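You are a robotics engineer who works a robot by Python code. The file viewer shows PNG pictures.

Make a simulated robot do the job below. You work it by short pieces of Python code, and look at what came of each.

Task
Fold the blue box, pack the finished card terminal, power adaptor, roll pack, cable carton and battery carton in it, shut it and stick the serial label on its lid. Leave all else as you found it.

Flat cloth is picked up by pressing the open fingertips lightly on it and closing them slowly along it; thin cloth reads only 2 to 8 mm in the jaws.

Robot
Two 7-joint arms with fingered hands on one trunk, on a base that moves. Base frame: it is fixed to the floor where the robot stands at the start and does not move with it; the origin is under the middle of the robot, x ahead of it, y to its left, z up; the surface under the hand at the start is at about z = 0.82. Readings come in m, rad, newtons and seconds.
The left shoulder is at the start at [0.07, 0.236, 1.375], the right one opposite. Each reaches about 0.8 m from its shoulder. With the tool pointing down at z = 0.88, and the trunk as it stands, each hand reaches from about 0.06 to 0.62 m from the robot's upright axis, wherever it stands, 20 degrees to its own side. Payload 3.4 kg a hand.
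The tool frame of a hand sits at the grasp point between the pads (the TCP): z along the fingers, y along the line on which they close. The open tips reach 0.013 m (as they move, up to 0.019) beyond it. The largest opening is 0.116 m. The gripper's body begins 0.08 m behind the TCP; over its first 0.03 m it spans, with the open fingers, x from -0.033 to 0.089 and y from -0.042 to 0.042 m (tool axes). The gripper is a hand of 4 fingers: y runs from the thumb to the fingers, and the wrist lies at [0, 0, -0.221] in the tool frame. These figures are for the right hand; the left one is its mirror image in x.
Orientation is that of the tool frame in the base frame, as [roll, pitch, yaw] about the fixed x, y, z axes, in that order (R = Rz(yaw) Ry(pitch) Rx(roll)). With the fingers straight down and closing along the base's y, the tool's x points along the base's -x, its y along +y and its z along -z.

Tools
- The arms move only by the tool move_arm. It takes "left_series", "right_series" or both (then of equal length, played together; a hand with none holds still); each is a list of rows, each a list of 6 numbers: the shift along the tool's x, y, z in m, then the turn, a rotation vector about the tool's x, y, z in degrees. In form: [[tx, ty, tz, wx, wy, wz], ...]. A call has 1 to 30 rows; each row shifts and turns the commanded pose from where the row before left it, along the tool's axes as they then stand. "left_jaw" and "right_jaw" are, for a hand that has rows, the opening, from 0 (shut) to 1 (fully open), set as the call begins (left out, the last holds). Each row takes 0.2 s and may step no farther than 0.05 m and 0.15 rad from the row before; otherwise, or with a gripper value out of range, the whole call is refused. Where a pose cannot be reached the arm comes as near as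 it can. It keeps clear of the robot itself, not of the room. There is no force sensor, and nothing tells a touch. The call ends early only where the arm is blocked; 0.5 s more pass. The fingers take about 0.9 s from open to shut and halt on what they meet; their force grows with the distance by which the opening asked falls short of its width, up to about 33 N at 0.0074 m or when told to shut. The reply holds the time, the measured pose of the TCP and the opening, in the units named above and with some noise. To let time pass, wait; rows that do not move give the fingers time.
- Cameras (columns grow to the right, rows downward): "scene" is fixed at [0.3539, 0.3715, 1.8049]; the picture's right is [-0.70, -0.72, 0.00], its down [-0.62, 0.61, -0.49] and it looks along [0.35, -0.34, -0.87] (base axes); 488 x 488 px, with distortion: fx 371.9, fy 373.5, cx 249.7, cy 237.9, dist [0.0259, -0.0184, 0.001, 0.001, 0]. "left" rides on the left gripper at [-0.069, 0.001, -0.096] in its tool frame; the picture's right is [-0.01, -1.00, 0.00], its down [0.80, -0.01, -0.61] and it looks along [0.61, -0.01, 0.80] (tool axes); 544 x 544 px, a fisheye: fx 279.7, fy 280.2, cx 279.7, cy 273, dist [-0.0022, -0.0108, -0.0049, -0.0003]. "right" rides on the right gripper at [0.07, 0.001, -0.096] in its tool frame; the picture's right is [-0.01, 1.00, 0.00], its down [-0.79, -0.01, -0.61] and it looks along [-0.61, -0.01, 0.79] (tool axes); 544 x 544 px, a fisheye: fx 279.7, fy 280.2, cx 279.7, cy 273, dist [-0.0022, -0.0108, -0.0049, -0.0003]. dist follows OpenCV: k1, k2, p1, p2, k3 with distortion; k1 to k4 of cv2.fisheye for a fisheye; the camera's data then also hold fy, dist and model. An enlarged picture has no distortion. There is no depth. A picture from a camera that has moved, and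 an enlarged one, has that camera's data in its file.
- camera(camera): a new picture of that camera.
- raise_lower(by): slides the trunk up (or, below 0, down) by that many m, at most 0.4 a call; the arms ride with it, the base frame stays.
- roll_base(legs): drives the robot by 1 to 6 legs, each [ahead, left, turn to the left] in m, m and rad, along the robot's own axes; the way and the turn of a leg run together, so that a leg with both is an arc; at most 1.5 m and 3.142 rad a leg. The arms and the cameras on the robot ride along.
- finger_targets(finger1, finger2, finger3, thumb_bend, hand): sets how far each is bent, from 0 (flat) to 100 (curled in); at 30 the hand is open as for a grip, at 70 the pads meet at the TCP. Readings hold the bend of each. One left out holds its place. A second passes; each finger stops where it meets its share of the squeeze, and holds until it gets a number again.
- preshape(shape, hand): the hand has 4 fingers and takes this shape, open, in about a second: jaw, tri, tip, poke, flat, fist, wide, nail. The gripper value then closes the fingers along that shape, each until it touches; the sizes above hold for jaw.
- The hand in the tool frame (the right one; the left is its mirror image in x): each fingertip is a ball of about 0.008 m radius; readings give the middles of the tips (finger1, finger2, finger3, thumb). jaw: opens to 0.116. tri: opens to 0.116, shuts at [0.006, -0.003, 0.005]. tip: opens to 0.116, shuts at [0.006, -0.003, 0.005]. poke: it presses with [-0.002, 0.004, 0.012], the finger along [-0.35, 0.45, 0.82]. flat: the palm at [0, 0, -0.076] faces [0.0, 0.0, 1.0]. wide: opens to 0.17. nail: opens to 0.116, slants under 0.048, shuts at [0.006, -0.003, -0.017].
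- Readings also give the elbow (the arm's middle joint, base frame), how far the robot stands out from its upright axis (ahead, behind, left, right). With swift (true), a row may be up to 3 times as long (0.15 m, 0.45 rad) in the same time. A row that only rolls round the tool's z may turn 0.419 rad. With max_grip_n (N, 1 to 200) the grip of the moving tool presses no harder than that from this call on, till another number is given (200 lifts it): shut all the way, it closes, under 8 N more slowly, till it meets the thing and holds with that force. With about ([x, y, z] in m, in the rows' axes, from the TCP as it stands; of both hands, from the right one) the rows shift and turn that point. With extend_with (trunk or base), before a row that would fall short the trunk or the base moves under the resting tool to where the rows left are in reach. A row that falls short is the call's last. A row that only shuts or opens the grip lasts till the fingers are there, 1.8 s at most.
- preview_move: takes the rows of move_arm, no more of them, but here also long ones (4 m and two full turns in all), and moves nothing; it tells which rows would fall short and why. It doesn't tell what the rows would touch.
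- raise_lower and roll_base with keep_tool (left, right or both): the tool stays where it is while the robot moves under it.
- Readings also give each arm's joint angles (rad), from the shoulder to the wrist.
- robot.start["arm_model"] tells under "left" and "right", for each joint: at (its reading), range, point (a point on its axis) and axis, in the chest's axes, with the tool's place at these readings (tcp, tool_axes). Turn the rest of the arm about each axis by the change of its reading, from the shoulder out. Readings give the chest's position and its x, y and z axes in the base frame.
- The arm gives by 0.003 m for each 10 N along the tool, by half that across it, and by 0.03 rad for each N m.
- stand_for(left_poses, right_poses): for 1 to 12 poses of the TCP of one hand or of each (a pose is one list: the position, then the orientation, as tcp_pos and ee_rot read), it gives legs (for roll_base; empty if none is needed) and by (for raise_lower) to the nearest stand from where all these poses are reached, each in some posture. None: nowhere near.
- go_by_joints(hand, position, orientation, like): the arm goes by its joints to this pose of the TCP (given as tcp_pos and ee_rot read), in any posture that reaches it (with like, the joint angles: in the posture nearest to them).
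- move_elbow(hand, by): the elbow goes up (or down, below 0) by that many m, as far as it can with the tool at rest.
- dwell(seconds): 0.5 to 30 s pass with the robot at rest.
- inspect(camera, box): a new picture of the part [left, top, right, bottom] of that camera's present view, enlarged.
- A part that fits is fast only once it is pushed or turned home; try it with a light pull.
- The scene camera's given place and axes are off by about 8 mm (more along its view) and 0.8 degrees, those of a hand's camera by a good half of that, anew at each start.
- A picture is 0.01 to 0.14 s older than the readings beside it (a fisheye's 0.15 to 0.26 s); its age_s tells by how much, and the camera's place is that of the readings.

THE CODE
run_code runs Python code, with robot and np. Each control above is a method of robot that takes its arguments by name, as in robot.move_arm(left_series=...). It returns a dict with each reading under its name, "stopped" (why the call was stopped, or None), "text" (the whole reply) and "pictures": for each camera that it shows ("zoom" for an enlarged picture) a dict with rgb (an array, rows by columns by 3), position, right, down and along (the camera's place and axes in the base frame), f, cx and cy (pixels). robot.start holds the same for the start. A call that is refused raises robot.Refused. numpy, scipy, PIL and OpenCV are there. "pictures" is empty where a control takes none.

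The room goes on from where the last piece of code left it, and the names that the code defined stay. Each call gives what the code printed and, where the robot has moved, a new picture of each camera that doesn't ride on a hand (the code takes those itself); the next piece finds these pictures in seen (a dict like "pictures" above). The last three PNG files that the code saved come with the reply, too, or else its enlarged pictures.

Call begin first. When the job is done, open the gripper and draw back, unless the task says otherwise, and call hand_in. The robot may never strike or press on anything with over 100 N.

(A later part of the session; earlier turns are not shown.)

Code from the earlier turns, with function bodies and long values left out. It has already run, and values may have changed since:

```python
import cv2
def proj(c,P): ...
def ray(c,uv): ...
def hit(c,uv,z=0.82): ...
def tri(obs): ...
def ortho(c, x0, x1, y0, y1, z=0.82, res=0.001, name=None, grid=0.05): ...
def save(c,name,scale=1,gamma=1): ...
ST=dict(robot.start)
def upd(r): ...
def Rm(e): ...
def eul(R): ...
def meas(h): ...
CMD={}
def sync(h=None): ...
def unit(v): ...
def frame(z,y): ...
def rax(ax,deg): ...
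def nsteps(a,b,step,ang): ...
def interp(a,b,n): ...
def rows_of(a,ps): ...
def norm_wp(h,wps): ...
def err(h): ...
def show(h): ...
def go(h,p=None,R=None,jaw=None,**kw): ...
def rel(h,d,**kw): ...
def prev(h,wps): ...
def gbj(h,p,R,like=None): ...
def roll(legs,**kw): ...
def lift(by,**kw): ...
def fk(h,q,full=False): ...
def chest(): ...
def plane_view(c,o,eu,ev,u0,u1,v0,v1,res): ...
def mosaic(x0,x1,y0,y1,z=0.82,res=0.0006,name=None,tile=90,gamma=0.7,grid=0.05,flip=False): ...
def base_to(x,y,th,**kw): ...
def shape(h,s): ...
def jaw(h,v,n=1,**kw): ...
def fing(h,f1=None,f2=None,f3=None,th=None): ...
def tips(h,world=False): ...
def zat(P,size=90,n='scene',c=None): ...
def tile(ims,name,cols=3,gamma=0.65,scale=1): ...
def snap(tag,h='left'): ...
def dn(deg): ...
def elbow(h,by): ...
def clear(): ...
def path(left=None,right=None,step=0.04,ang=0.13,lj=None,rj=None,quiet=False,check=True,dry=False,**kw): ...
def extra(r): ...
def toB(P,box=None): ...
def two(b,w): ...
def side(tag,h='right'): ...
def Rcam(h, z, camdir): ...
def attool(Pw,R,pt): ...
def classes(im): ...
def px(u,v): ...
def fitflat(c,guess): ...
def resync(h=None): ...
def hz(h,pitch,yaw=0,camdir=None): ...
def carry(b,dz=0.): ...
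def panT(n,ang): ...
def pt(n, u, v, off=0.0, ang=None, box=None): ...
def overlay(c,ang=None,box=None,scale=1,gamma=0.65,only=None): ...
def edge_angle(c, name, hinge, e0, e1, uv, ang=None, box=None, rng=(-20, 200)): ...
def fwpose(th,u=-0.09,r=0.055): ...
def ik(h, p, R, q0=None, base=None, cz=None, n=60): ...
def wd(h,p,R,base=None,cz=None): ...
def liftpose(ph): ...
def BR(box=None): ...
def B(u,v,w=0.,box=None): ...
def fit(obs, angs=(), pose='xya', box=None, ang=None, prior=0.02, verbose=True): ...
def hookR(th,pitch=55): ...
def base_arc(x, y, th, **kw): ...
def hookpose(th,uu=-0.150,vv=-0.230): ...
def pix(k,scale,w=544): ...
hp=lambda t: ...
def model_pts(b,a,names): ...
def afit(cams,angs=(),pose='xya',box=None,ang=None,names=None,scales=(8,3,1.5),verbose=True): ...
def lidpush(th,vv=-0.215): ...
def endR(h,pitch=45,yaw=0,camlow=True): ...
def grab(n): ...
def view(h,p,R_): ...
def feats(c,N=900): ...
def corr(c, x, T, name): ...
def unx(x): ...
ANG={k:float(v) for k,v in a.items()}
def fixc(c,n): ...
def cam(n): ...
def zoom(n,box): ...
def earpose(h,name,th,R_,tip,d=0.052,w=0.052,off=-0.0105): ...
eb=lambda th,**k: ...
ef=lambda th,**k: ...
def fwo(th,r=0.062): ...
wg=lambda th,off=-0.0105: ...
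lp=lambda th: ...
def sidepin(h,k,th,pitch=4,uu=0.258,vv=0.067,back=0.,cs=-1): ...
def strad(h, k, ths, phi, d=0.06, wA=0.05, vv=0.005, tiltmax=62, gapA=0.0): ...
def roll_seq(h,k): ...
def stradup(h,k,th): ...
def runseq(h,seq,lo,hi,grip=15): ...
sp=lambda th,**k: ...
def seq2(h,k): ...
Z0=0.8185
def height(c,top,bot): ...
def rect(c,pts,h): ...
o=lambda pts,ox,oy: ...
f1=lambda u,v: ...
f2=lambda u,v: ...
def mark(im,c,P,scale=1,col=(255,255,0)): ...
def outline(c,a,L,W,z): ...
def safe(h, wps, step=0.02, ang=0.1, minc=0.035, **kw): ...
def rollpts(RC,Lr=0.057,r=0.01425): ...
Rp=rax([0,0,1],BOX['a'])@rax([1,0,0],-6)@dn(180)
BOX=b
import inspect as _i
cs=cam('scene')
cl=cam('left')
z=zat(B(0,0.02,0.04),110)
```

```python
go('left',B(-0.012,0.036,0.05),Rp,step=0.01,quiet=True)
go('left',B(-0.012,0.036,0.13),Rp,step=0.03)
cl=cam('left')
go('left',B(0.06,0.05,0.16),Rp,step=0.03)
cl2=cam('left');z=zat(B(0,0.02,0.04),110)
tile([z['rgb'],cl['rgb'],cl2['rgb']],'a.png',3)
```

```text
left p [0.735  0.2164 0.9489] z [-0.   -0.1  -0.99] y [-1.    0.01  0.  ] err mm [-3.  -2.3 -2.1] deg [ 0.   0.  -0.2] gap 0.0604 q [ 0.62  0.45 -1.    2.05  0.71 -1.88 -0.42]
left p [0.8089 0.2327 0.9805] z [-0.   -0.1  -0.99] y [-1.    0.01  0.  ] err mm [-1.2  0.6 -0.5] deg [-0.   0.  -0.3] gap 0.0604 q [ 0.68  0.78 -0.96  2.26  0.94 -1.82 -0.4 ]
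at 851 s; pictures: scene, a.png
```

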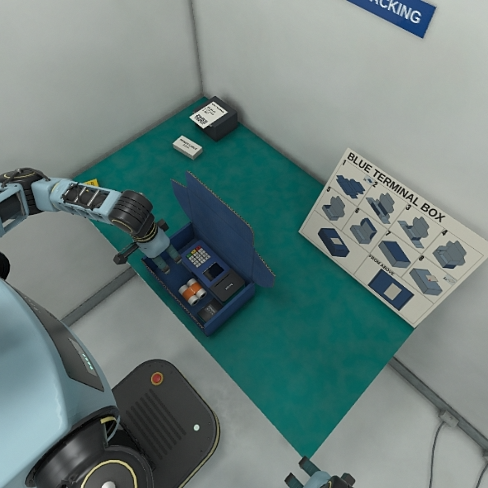

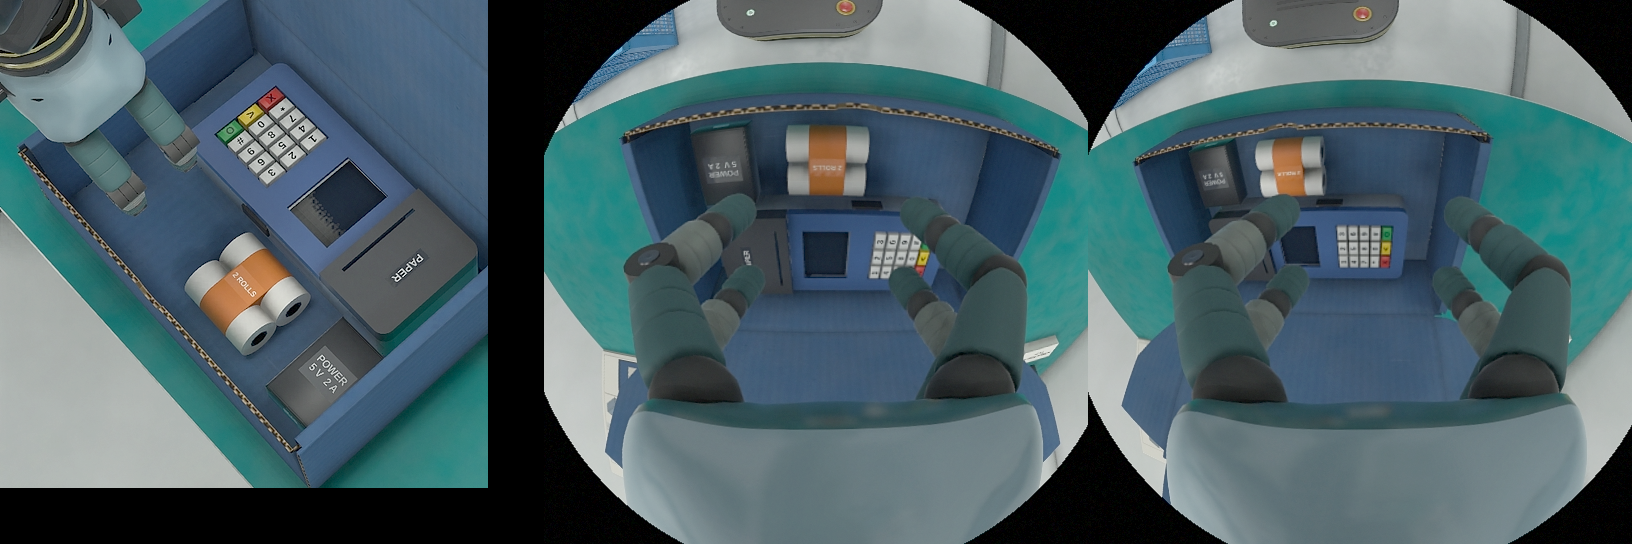

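```python
def bortho(c,w,u0=-0.15,u1=0.15,v0=-0.11,v1=0.11,res=0.0005,g=0.02):
    # picture: right=+u, down=+v
    us=np.arange(u0,u1,res);vs=np.arange(v0,v1,res);U,V=np.meshgrid(us,vs)
    P=B(0,0,0)+np.stack([U,V,np.full_like(U,w)],-1)@BR().T
    uv=proj(c,P).astype(np.float32)
    im=cv2.remap(np.ascontiguousarray(c['rgb']).astype(np.uint8),uv[...,0],uv[...,1],cv2.INTER_CUBIC)
    for gu in np.arange(np.ceil(u0/g)*g,u1,g):
        i=int(round((gu-u0)/res));cv2.putText(im,'%d'%round(gu*1e3),(i-10,12),0,0.35,(255,255,0),1)
        for gv in np.arange(np.ceil(v0/g)*g,v1,g):
            j=int(round((gv-v0)/res));cv2.circle(im,(i,j),1,(255,255,0),-1)
    for gv in np.arange(np.ceil(v0/g)*g,v1,g):
        j=int(round((gv-v0)/res));cv2.putText(im,'%d'%round(gv*1e3),(2,j+4),0,0.35,(255,255,0),1)
    return im
tile([bortho(cl,0.022),bortho(z,0.026)],'a.png',2)
```

```text
at 851 s; pictures: a.png
```

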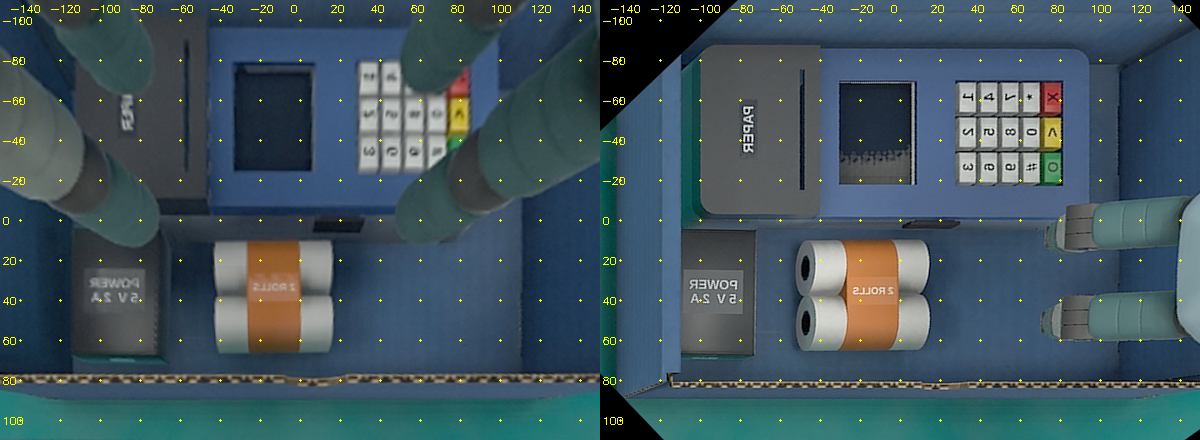

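```python
jaw('left',0.4,3)
resync('left')
go('left',B(0.062,0.038,0.12),Rp,step=0.03,quiet=True)
go('left',B(0.062,0.038,0.06),Rp,step=0.02)
print(toB(meas('left')[0]),toB(tips('left',True)))
cl=cam('left');z=zat(B(0.03,0.02,0.04),110)
tile([z['rgb'],cl['rgb']],'a.png',2)
```

```text
left p [0.8137 0.2202 0.8799] z [ 0.   -0.1  -0.99] y [-1.  0. -0.] err mm [ 1.7  0.1 -1.1] deg [ 0.  -0.2  0.2] gap 0.0467 q [ 0.56  0.76 -1.08  2.05  0.74 -1.57 -0.49]
[0.0637 0.0381 0.0589] [[0.0322 0.0562 0.0528]
 [0.0329 0.0193 0.056 ]
 [0.0955 0.0184 0.0561]
 [0.0947 0.0573 0.0519]]
at 855 s; pictures: scene, a.png
```

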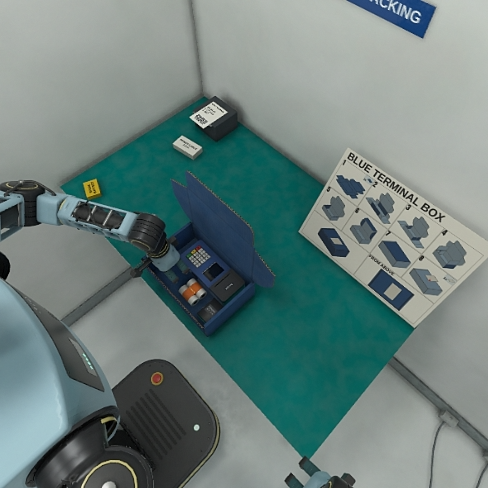

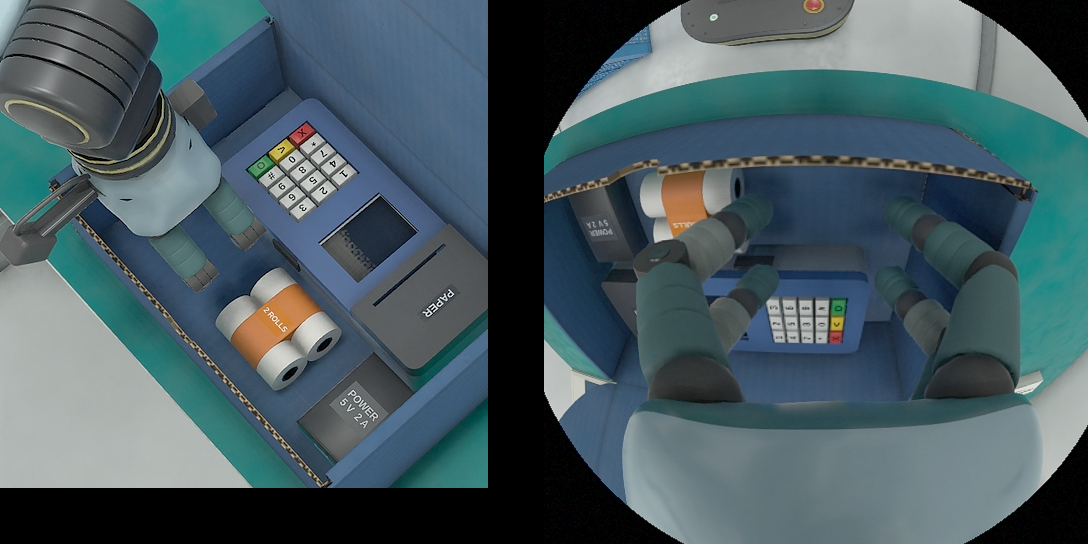

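```python
go('left',B(0.064,0.038,0.025),Rp,step=0.012)
go('left',B(0.036,0.038,0.025),Rp,step=0.005)
print(toB(meas('left')[0]),toB(tips('left',True)))
cl=cam('left');z=zat(B(0.0,0.02,0.04),110)
tile([z['rgb'],cl['rgb']],'a.png',2)
save(bortho(z,0.026),'b.png')
```

```text
left p [0.8152 0.2195 0.8459] z [ 0.   -0.1  -0.99] y [-1.  0. -0.] err mm [ 1.2 -0.6 -0.1] deg [ 0.  -0.3  0.3] gap 0.0467 q [ 0.52  0.74 -1.12  1.97  0.69 -1.48 -0.51]
left p [0.7862 0.2202 0.8476] z [ 0.   -0.1  -0.99] y [-1.  0. -0.] err mm [ 0.2 -0.1  1.6] deg [ 0.  -0.2  0.2] gap 0.0467 q [ 0.54  0.65 -1.14  1.94  0.66 -1.52 -0.48]
[0.0362 0.0379 0.0266] [[0.0047 0.056  0.0205]
 [0.0054 0.0191 0.0237]
 [0.068  0.0182 0.0238]
 [0.0672 0.0571 0.0196]]
at 858 s; pictures: scene, a.png, b.png
```

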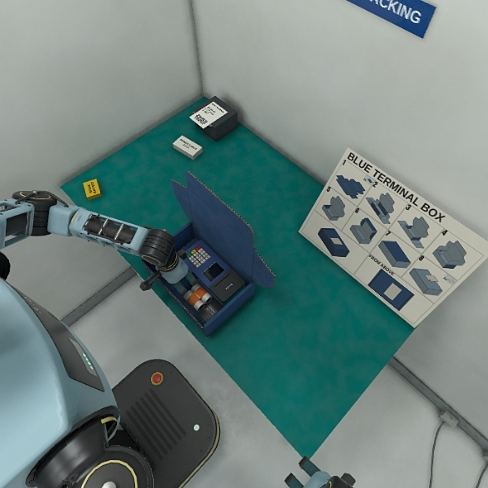

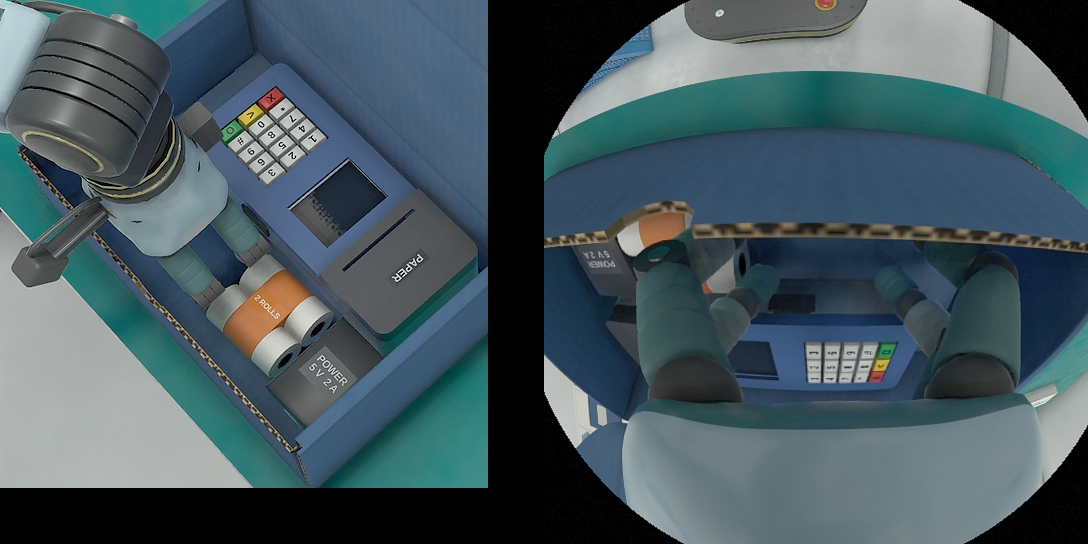

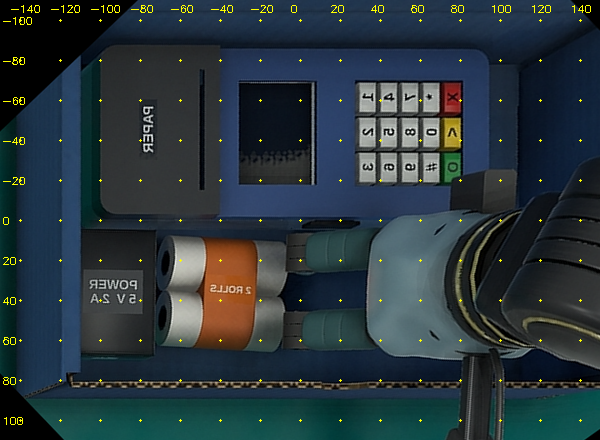

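```python
go('left',B(0.030,0.038,0.024),Rp,step=0.003)
print(toB(meas('left')[0]))
go('left',B(0.040,0.038,0.03),Rp,step=0.005,quiet=True)
go('left',B(0.045,0.038,0.14),Rp,step=0.03)
cl=cam('left');z=zat(B(0.0,0.02,0.04),110)
tile([bortho(cl,0.022),bortho(z,0.026)],'a.png',2)
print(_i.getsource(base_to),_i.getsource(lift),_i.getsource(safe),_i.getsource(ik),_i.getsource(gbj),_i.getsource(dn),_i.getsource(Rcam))
print(ST)
```

```text
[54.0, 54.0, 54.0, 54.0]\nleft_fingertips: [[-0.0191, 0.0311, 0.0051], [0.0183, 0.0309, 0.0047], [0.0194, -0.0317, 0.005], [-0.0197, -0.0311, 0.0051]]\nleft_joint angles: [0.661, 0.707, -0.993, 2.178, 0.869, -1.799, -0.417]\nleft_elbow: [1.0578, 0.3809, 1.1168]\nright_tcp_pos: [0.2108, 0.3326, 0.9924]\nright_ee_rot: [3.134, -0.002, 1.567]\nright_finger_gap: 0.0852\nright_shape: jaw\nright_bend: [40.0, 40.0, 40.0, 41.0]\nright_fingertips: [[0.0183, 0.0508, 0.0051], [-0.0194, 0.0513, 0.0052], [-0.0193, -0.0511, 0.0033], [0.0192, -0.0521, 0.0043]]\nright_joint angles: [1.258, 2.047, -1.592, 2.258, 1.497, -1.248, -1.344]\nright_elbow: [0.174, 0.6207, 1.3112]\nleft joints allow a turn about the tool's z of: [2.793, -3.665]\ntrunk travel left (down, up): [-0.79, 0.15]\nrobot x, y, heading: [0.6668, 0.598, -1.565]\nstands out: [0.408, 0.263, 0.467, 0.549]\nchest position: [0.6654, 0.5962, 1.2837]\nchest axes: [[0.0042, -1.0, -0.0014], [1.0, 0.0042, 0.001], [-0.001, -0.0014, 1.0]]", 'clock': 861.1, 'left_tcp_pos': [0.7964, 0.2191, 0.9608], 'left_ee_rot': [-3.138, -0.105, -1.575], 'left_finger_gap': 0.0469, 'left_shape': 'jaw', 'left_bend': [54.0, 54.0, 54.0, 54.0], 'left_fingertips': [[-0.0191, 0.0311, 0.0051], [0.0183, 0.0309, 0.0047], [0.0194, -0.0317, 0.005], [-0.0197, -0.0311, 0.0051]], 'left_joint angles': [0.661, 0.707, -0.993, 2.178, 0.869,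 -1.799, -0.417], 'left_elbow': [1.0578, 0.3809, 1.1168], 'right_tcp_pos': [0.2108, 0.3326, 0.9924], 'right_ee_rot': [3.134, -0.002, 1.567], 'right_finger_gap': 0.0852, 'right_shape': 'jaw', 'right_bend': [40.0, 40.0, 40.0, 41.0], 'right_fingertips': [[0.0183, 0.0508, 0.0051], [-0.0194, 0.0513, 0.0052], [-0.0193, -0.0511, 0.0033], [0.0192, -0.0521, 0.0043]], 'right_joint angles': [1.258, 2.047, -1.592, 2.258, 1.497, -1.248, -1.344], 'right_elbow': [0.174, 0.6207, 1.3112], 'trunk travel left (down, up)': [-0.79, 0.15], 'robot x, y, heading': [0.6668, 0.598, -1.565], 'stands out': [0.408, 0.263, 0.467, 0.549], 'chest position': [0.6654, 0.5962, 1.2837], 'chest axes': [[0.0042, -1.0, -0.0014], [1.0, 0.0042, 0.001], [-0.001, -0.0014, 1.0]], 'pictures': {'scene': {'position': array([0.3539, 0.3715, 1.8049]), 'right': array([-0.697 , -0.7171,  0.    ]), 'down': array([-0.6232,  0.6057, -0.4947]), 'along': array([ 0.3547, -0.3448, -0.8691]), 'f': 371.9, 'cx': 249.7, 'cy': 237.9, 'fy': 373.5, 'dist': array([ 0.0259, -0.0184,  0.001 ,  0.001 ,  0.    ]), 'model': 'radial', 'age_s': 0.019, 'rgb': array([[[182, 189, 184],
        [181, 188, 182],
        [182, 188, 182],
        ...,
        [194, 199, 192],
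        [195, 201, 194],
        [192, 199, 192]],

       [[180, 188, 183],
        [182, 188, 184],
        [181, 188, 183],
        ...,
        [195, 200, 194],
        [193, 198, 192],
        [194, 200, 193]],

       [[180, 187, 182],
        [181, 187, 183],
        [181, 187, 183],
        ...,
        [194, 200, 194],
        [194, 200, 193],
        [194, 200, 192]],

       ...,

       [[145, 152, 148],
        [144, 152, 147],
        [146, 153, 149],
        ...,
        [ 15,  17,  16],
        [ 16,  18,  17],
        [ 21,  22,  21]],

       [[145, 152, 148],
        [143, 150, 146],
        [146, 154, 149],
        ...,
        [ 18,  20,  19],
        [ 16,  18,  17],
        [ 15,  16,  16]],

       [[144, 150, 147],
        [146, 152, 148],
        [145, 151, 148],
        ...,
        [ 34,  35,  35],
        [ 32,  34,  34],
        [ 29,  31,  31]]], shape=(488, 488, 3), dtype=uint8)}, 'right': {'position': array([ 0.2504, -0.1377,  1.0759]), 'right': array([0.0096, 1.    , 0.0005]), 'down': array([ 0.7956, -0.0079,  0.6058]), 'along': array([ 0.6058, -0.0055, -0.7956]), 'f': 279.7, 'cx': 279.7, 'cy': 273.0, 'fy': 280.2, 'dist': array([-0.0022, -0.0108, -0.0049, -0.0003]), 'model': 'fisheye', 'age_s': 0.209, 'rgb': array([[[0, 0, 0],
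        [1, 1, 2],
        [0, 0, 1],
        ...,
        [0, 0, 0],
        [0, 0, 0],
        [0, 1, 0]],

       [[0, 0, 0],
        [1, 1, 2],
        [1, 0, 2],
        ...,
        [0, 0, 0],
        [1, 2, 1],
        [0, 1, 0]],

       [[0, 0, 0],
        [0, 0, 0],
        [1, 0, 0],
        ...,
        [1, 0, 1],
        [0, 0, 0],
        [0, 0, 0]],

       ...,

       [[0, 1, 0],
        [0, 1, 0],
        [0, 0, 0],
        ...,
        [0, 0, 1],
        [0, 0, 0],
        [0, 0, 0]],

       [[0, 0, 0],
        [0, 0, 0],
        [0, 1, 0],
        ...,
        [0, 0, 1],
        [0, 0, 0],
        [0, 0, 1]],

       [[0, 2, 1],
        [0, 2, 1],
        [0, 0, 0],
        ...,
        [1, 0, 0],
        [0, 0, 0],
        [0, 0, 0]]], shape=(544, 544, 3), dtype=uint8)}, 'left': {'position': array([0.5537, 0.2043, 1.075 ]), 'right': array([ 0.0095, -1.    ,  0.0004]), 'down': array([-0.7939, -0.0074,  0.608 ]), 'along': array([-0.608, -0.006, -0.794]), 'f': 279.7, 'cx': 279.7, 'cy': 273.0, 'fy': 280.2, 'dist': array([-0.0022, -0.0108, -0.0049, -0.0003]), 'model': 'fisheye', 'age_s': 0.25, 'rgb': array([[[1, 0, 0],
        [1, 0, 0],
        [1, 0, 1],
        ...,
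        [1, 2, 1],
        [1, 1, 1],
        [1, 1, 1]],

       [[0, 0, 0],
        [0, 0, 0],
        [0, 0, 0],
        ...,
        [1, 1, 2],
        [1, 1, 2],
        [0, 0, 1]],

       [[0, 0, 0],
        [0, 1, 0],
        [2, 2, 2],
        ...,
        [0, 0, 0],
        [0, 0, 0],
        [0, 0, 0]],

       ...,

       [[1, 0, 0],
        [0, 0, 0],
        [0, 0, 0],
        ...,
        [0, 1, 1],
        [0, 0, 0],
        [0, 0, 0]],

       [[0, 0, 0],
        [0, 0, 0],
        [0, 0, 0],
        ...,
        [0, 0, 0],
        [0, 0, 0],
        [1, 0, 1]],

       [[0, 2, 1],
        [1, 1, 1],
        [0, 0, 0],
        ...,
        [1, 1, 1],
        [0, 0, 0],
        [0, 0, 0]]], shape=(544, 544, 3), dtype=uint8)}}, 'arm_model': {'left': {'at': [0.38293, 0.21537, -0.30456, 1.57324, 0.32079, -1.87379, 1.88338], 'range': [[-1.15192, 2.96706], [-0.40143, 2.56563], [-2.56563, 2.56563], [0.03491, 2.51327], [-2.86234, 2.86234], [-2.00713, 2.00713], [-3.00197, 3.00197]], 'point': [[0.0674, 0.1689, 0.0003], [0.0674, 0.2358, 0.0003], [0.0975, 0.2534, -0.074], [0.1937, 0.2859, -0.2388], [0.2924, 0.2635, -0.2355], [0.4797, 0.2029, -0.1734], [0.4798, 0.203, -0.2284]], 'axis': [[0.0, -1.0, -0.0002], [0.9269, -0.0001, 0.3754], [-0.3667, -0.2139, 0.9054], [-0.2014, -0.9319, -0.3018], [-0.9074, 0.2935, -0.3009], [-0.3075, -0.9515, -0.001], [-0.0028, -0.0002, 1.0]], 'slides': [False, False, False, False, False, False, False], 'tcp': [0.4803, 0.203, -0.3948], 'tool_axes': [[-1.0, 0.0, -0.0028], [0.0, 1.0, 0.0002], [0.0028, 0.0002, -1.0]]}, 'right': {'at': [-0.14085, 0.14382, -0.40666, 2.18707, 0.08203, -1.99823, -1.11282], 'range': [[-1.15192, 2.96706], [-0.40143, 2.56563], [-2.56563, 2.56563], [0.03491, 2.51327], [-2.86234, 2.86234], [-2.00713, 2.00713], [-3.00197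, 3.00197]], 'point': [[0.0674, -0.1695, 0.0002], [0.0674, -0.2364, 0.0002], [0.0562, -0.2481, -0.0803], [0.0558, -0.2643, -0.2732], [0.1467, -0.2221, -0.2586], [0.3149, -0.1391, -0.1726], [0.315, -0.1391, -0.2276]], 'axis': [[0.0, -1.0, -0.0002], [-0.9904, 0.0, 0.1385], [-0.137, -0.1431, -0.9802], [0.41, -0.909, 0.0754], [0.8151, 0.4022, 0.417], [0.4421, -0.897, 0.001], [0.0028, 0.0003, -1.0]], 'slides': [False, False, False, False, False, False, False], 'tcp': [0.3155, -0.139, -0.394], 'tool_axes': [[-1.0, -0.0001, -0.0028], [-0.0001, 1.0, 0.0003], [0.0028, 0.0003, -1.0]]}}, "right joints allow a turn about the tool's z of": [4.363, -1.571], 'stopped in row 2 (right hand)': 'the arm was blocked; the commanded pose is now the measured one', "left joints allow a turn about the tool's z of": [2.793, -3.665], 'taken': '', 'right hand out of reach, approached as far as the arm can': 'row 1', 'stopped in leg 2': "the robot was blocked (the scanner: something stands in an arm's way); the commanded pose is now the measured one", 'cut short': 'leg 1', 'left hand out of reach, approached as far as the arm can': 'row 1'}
at 861 s; pictures: scene, a.png
```

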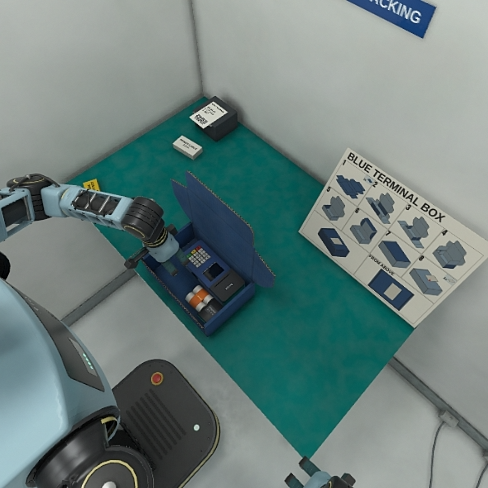

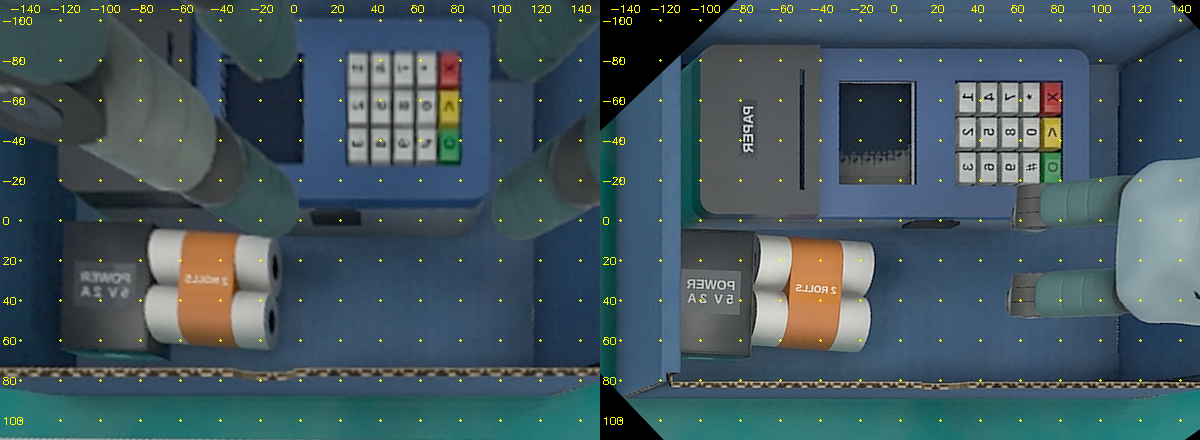

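```python
def RL(lean,yaw=0): return rax([0,0,1],yaw)@rax([1,0,0],-lean)@dn(180)
print(np.round(RL(6,BOX['a'])-Rp,3))
go('left',B(0.06,0.05,0.18),Rp,step=0.03,quiet=True)
go('left',np.array([1.01,0.21,1.0]),RL(18),step=0.03)
qt=[0.26,0.45,0.05,1.86,0.47,-1.79,-1.49]
for P_ in [(1.01,0.21,1.0),(1.02,0.17,0.98)]:
    print(ik('left',np.array(P_),RL(18),qt), ik('left',np.array(P_),RL(18),qt,cz=1.235))
print(ik('left',np.array([1.166,-0.118,0.835]),RL(12,8),qt,base=(0.858,0.505,-np.pi/2),cz=1.22),wd('left',[1.166,-0.118,0.835],RL(12,8),base=(0.858,0.505,-np.pi/2),cz=1.22))
print(ST['left_elbow'],ST['stands out'])
```

```text
[[ 0. -0.  0.]
 [-0. -0. -0.]
 [ 0. -0. -0.]]
left p [1.0114 0.2091 0.9984] z [ 0.   -0.31 -0.95] y [-1.   -0.01  0.  ] err mm [ 1.4 -0.9 -1.6] deg [0.1 0.  0.4] gap 0.047 q [ 0.52  1.68 -0.84  2.33  1.18 -1.05 -0.76]
(array([-0.1083,  0.4569,  0.2765,  2.317 ,  0.5633, -1.9265, -1.4475]), np.float64(3.231139533772799e-05), array([1.0307, 0.531 , 1.0412])) (array([-0.0203,  0.6567,  0.273 ,  2.3516,  0.7875, -1.9972, -1.2648]), np.float64(3.1061764686289305e-05), array([1.0763, 0.5093, 1.0229]))
(array([-0.0053,  0.4745,  0.2005,  2.1345,  0.5319, -1.8397, -1.4773]), np.float64(0.00018665217055825352), array([1.0332, 0.5055, 1.044 ])) (array([ 0.1148,  0.492 ,  0.2207,  2.1783,  0.5787, -2.0033, -1.4524]), np.float64(1.9893704403544785e-06), array([1.0381, 0.4773, 1.0021]))
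(array([ 0.7647,  0.2438, -0.2009,  0.9334,  0.2842, -1.4663, -1.419 ]), np.float64(1.0973175076030663e-05), array([1.1543, 0.2323, 1.0476])) 0.541
[1.1755, 0.5182, 1.3025] [0.42, 0.263, 0.577, 0.548]
at 864 s; pictures: scene
```

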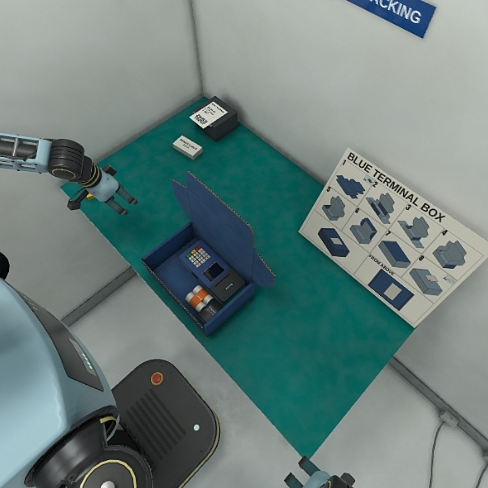

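```python
go('left',np.array([1.025,0.17,0.985]),RL(18),step=0.03)
elbow('left',-0.28)
resync();show('left');show('right')
print(ST['stands out'],ST['robot x, y, heading'])
```

```text
left p [1.0263 0.171  0.9839] z [-0.   -0.31 -0.95] y [-1.   -0.01  0.  ] err mm [ 1.3  1.  -1.1] deg [0.2 0.1 0.3] gap 0.047 q [ 0.53  1.53 -0.82  2.15  1.18 -1.1  -0.88]
left elbow [0.9659, 0.4839, 1.0187] None [0.458, 0.263, 0.423, 0.548] [ 0.07  0.2   0.34  2.14  0.29 -1.97 -1.75]
left p [1.0259 0.1701 0.9829] z [ 0.   -0.31 -0.95] y [-1.   -0.01  0.  ] err mm [0. 0. 0.] deg [0. 0. 0.] gap 0.0466 q [ 0.08  0.2   0.34  2.14  0.28 -1.97 -1.75]
right p [0.2107 0.3346 0.9931] z [ 0.01  0.   -1.  ] y [ 1.   -0.    0.01] err mm [0. 0. 0.] deg [0. 0. 0.] gap 0.0852 q [ 1.26  2.05 -1.59  2.26  1.5  -1.25 -1.34]
[0.459, 0.263, 0.423, 0.548] [0.6668, 0.598, -1.565]
at 868 s; pictures: scene
```

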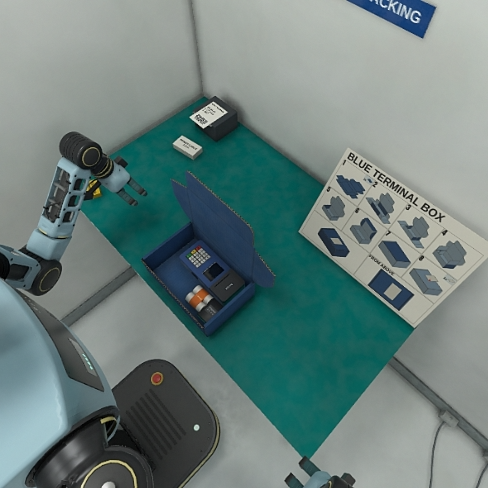

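```python
base_to(0.85,0.505,-np.pi/2)
print(ST['robot x, y, heading'],clear())
safe('left',[(np.array([1.185,-0.02,0.98]),RL(18,4))])
lift(1.225-ST['chest position'][2])
show('left');show('right');print(clear())
jaw('left',1.0,3)
c1=cam('left');save(c1['rgb'],'a.png',1.5,0.8)
```

```text
base [0.8453, 0.5073, -1.576] stopped None out [0.46, 0.263, 0.424, 0.547]
[0.8453, 0.5073, -1.576] 0.091
left p [ 1.1821 -0.0201  0.9779] z [ 0.02 -0.31 -0.95] y [-1.   -0.07 -0.  ] err mm [-2.9 -0.1 -2.1] deg [ 0.2 -0.1 -0.2] gap 0.0466 q [ 0.35  0.18  0.17  1.79  0.16 -1.85 -1.64]
clear 0.113 elbow [1.1355, 0.314, 1.0413]
chest [0.8436, 0.503, 1.2255] None [-0.732, 0.208]
left p [ 1.1807 -0.0187  0.9186] z [ 0.02 -0.31 -0.95] y [-1.   -0.07 -0.  ] err mm [0. 0. 0.] deg [0. 0. 0.] gap 0.0466 q [ 0.35  0.18  0.17  1.8   0.16 -1.85 -1.64]
right p [0.3884 0.2421 0.9364] z [ 0.01 -0.   -1.  ] y [ 1.   -0.01  0.01] err mm [0. 0. 0.] deg [0. 0. 0.] gap 0.0852 q [ 1.26  2.05 -1.59  2.26  1.5  -1.25 -1.34]
0.113
at 876 s; pictures: scene, a.png
```

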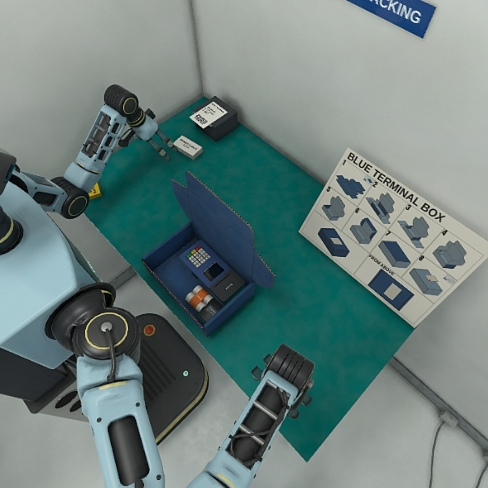

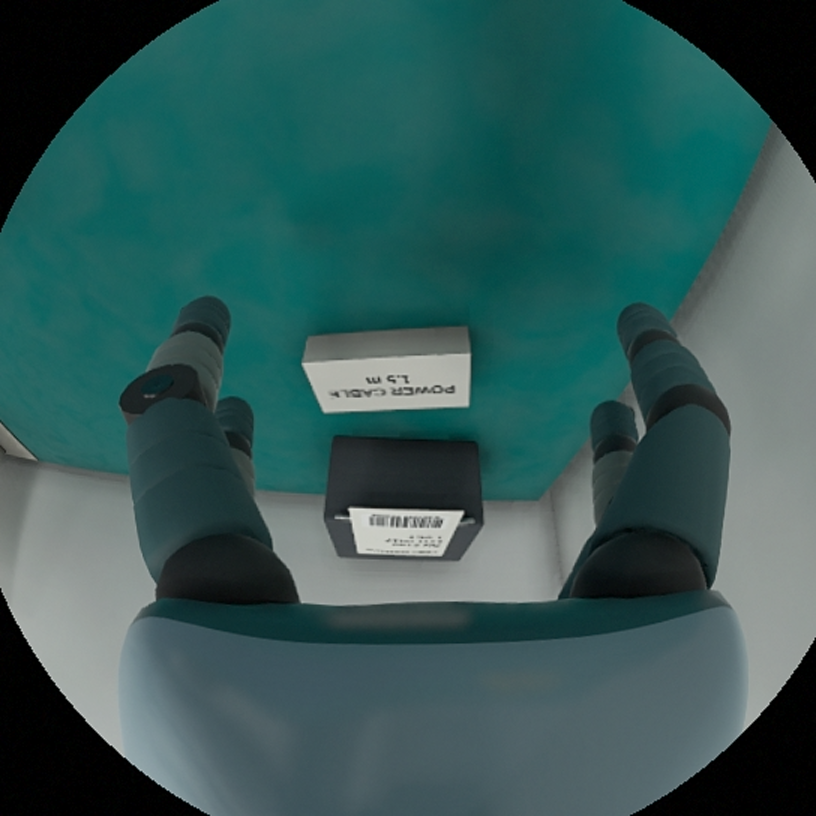

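```python
zl1=zoom('left',[185,200,345,380])
zs1=zat([1.18,-0.18,0.87],90)
print(zl1['rgb'].shape,zs1['rgb'].shape)
save(zl1['rgb'],'a.png',1.6,0.8);save(zs1['rgb'],'b.png',1.8,0.8)
```

```text
(544, 544, 3) (488, 488, 3)
at 876 s; pictures: a.png, b.png
```

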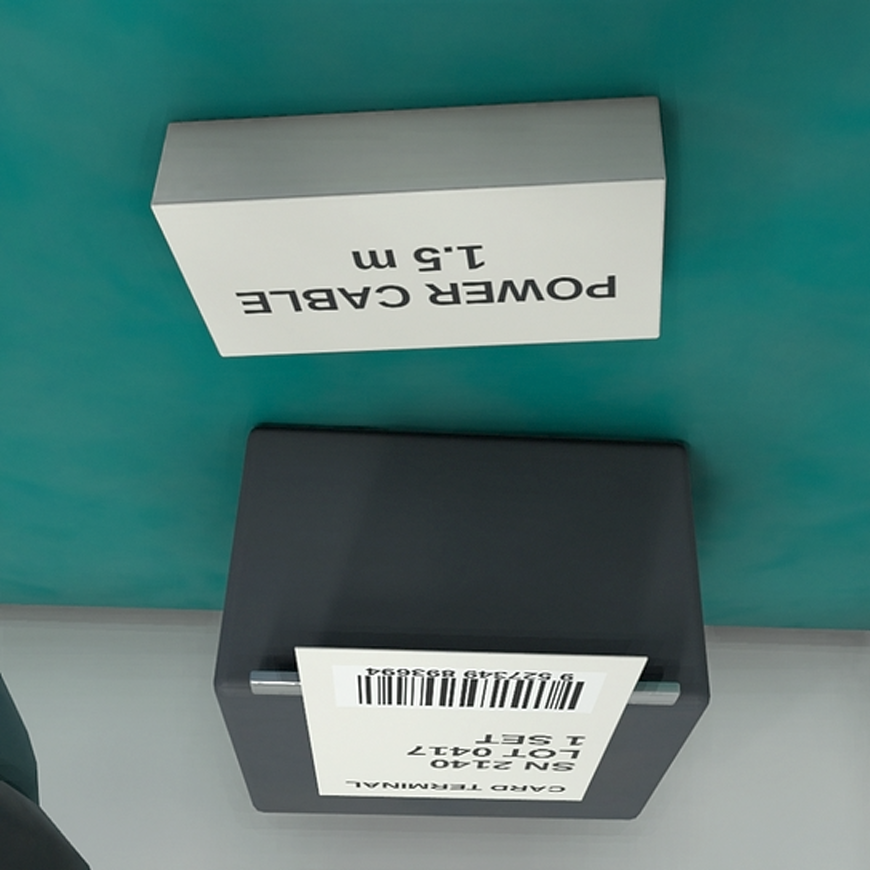

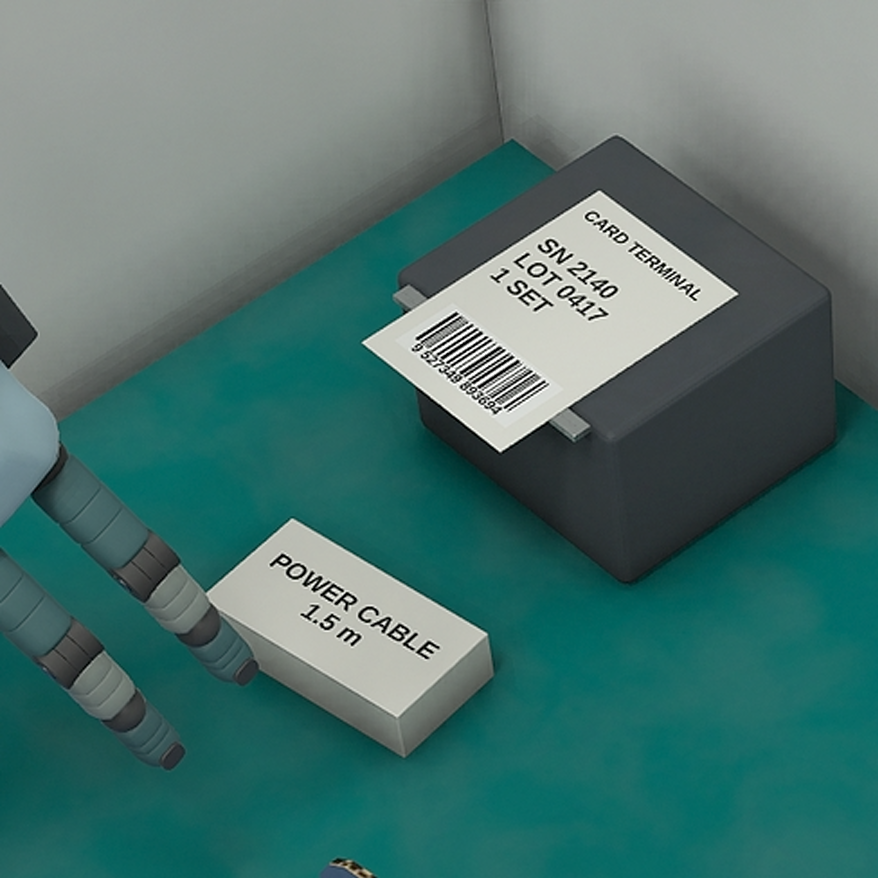

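```python
def px(uv,s): return (np.array(uv,float)+0.5)/s-0.5
L_={'c_near_lo':((151,206),(399,717)),'c_far_lo':((221,356),(487,633)),'c_far_hi':((659,337),(292,518)),'c_bot_lo':((167,123),(406,758)),
 'l_near_lo':((295,647),(500,452)),'l_near_hi':((648,657),(361,343)),'l_far_lo':((319,795),(739,294)),'l_far_hi':((582,801),(599,191)),
 'bar_lo':((250,683),(577,434)),'bar_hi':((680,692),(392,295))}
TP={}
for k,(a_,b_) in L_.items():
    P_,e_=tri([(zl1,px(a_,1.6)),(zs1,px(b_,1.8))]);TP[k]=P_;print(k,np.round(P_,4),np.round(e_,4))
cc=np.array([hit(zl1,px(u,1.6),Z0+0.0216) for u in [(151,206),(221,356),(659,337),(666,179)]]);print(np.round(cc,4),cc.mean(0))
print(np.round([hit(zl1,px(u,1.6),Z0) for u in [(167,123),(658,96),(252,426),(687,442)]],4))
print(np.degrees(np.arctan2(*(cc[3]-cc[0])[[1,0]])),np.degrees(np.arctan2(*(cc[2]-cc[1])[[1,0]])),np.linalg.norm(cc[3]-cc[0]),np.linalg.norm(cc[1]-cc[0]))
```

```text
c_near_lo [ 1.1181 -0.1041  0.8376] [0.0026 0.0026]
c_far_lo [ 1.1256 -0.1512  0.8389] [0.0025 0.0025]
c_far_hi [ 1.2177 -0.1359  0.8398] [0.0025 0.0025]
c_bot_lo [ 1.1178 -0.1038  0.8166] [0.0027 0.0027]
l_near_lo [ 1.1446 -0.1806  0.8924] [0.0024 0.0024]
l_near_hi [ 1.2193 -0.1791  0.8933] [0.0023 0.0023]
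l_far_lo [ 1.144  -0.2934  0.8929] [0.0027 0.0027]
l_far_hi [ 1.219  -0.292   0.8936] [0.0025 0.0025]
bar_lo [ 1.1328 -0.206   0.8916] [0.0023 0.0023]
bar_hi [ 1.2309 -0.203   0.8924] [0.0021 0.0021]
[[ 1.1194 -0.1048  0.8401]
 [ 1.1267 -0.1534  0.8401]
 [ 1.2197 -0.1389  0.8401]
 [ 1.2123 -0.0902  0.8401]] [ 1.1695 -0.1218  0.8401]
[[ 1.1189 -0.1054  0.8185]
 [ 1.2124 -0.0908  0.8185]
 [ 1.1248 -0.2191  0.8185]
 [ 1.2429 -0.2183  0.8185]]
8.961899699417685 8.873783195455946 0.09404582498371247 0.04913371620913342
at 876 s; pictures: none, as the robot has not moved
```

```python
Rk=RL(9,8.9)
rel('left',[0,0,0.03],quiet=True); rel('right',[0,0,0.04],quiet=True)
lift(-0.04)
Pk=np.array([1.1690,-0.1210,Z0+0.018])
print(wd('left',Pk,Rk))
safe('left',[(Pk-0.06*Rk[:,2],Rk)])
c1=cam('left');zl2=zat(Pk,200,'left',c1)
tile([c1,zl2],'a.png',2,0.8,1.3)
```

```text
chest [0.8429, 0.5022, 1.1869] None [-0.692, 0.248]
0.548
left p [ 1.1676 -0.1109  0.8983] z [ 0.02 -0.15 -0.99] y [-0.99 -0.16  0.  ] err mm [0.1 0.8 2.5] deg [-0.   0.   0.4] gap 0.115 q [ 0.83  0.17  0.04  1.13  0.08 -1.81 -1.53]
clear 0.112 elbow [1.127, 0.2142, 1.0267]
at 881 s; pictures: scene, a.png
```

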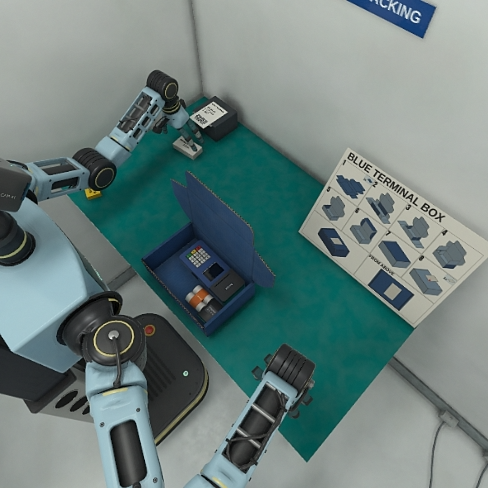

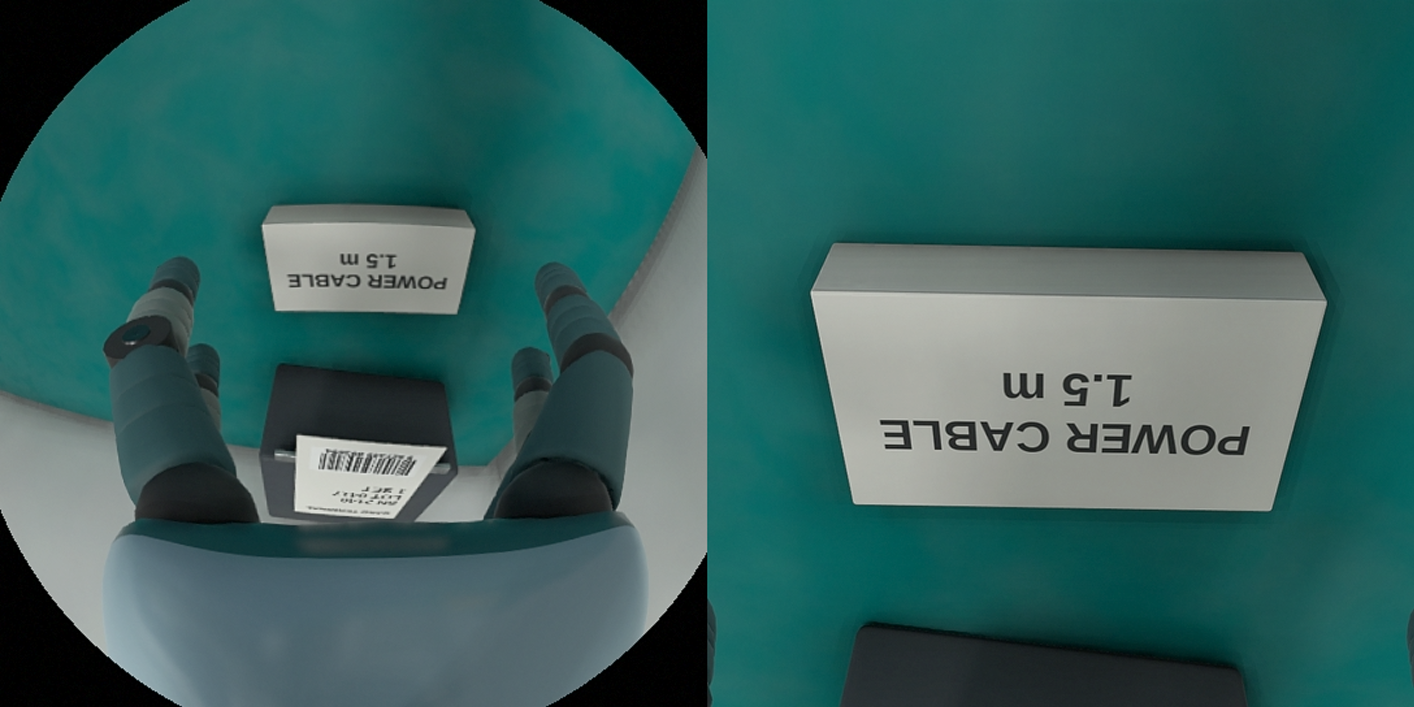

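```python
cc=np.array([hit(zl2,px((u-707.2,v),1.3),Z0+0.0216) for u,v in [(811,291),(853,504),(1272,511),(1326,300)]]);print(np.round(cc,4),cc.mean(0))
print(np.degrees(np.arctan2(*(cc[3]-cc[0])[[1,0]])),np.linalg.norm(cc[3]-cc[0]),np.linalg.norm(cc[1]-cc[0]))
m_=cc.mean(0);assert np.linalg.norm(m_[:2]-Pk[:2])<0.006
Pk=np.array([m_[0],m_[1]+0.001,Z0+0.0178])
go('left',Pk-0.025*Rk[:,2],Rk,step=0.012,quiet=True)
go('left',Pk,Rk,step=0.007)
print(tips('left',True))
jaw('left',0.0,1,max_grip_n=12)
show('left');print(tips('left'))
c1=cam('left');zs=zat(Pk,70)
tile([c1,zs],'a.png',2,0.8,1.3)
```

```text
[[ 1.1202 -0.1042  0.8401]
 [ 1.1275 -0.153   0.8401]
 [ 1.2206 -0.1383  0.8401]
 [ 1.2123 -0.0895  0.8401]] [ 1.1702 -0.1213  0.8401]
9.07508407651784 0.09324102987619445 0.04939380663847972
left p [ 1.1696 -0.1178  0.8358] z [ 0.02 -0.16 -0.99] y [-0.99 -0.16  0.  ] err mm [-0.6  2.5 -0.5] deg [-0.1  0.1  0.3] gap 0.115 q [ 0.81  0.16  0.04  0.96  0.09 -1.62 -1.53]
[[ 1.101  -0.1103  0.8271]
 [ 1.1066 -0.1479  0.8344]
 [ 1.238  -0.1268  0.8337]
 [ 1.2318 -0.0899  0.8281]]
left p [ 1.1699 -0.1177  0.8358] z [ 0.02 -0.16 -0.99] y [-0.99 -0.16  0.  ] err mm [-0.3  2.6 -0.5] deg [-0.1  0.1  0.4] gap 0.094 q [ 0.81  0.16  0.04  0.96  0.09 -1.62 -1.53]
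[[-0.0188  0.0575  0.0047]
 [ 0.0191  0.0563  0.0051]
 [ 0.0186 -0.0566  0.0051]
 [-0.0193 -0.0526  0.0045]]
at 884 s; pictures: scene, a.png
```

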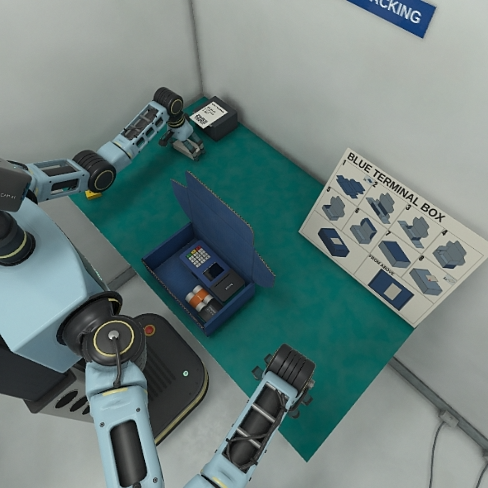

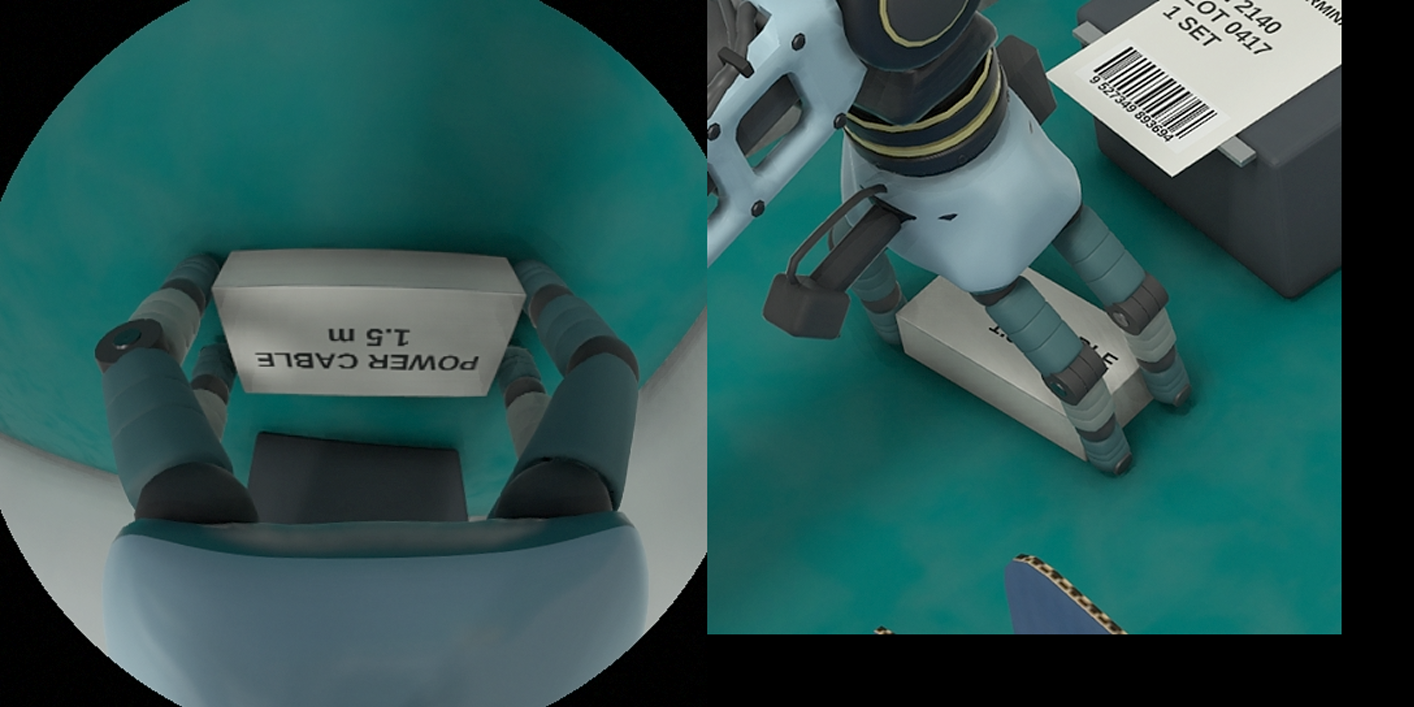

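```python
jaw('left',0.93,3)
go('left',Pk+np.array([0.0006,-0.004,0.0005]),Rk,step=0.004)
jaw('left',0.0,1,max_grip_n=12)
show('left');print(tips('left'))
Pg=meas('left')[0]
go('left',CMD['left'][0]+np.array([0,0.003,0.02]),Rk,step=0.007)
c1=cam('left');zs=zat(Pk,70)
print(tips('left'))
tile([c1,zs],'a.png',2,0.8,1.3)
```

```text
left p [ 1.1693 -0.1219  0.8358] z [ 0.02 -0.16 -0.99] y [-0.99 -0.16  0.  ] err mm [-1.5  2.4 -1. ] deg [-0.1  0.1  0.4] gap 0.1074 q [ 0.83  0.16  0.03  0.92  0.09 -1.6  -1.53]
left p [ 1.1694 -0.1221  0.8362] z [ 0.03 -0.16 -0.99] y [-0.99 -0.16  0.  ] err mm [-1.4  2.2 -0.6] deg [-0.1  0.   0.4] gap 0.0901 q [ 0.83  0.16  0.03  0.92  0.09 -1.6  -1.53]
[[-0.0182  0.0533  0.0048]
 [ 0.0189  0.0527  0.0049]
 [ 0.0192 -0.0516  0.0052]
 [-0.0188 -0.0523  0.0047]]
left p [ 1.1705 -0.1204  0.857 ] z [ 0.02 -0.16 -0.99] y [-0.99 -0.16  0.  ] err mm [-0.3  0.9  0.2] deg [-0.1  0.1  0.4] gap 0.0896 q [ 0.83  0.17  0.03  0.98  0.09 -1.67 -1.53]
[[-0.0182  0.0533  0.0048]
 [ 0.0189  0.0527  0.0049]
 [ 0.0192 -0.0516  0.0052]
 [-0.0188 -0.0523  0.0047]]
at 889 s; pictures: scene, a.png
```

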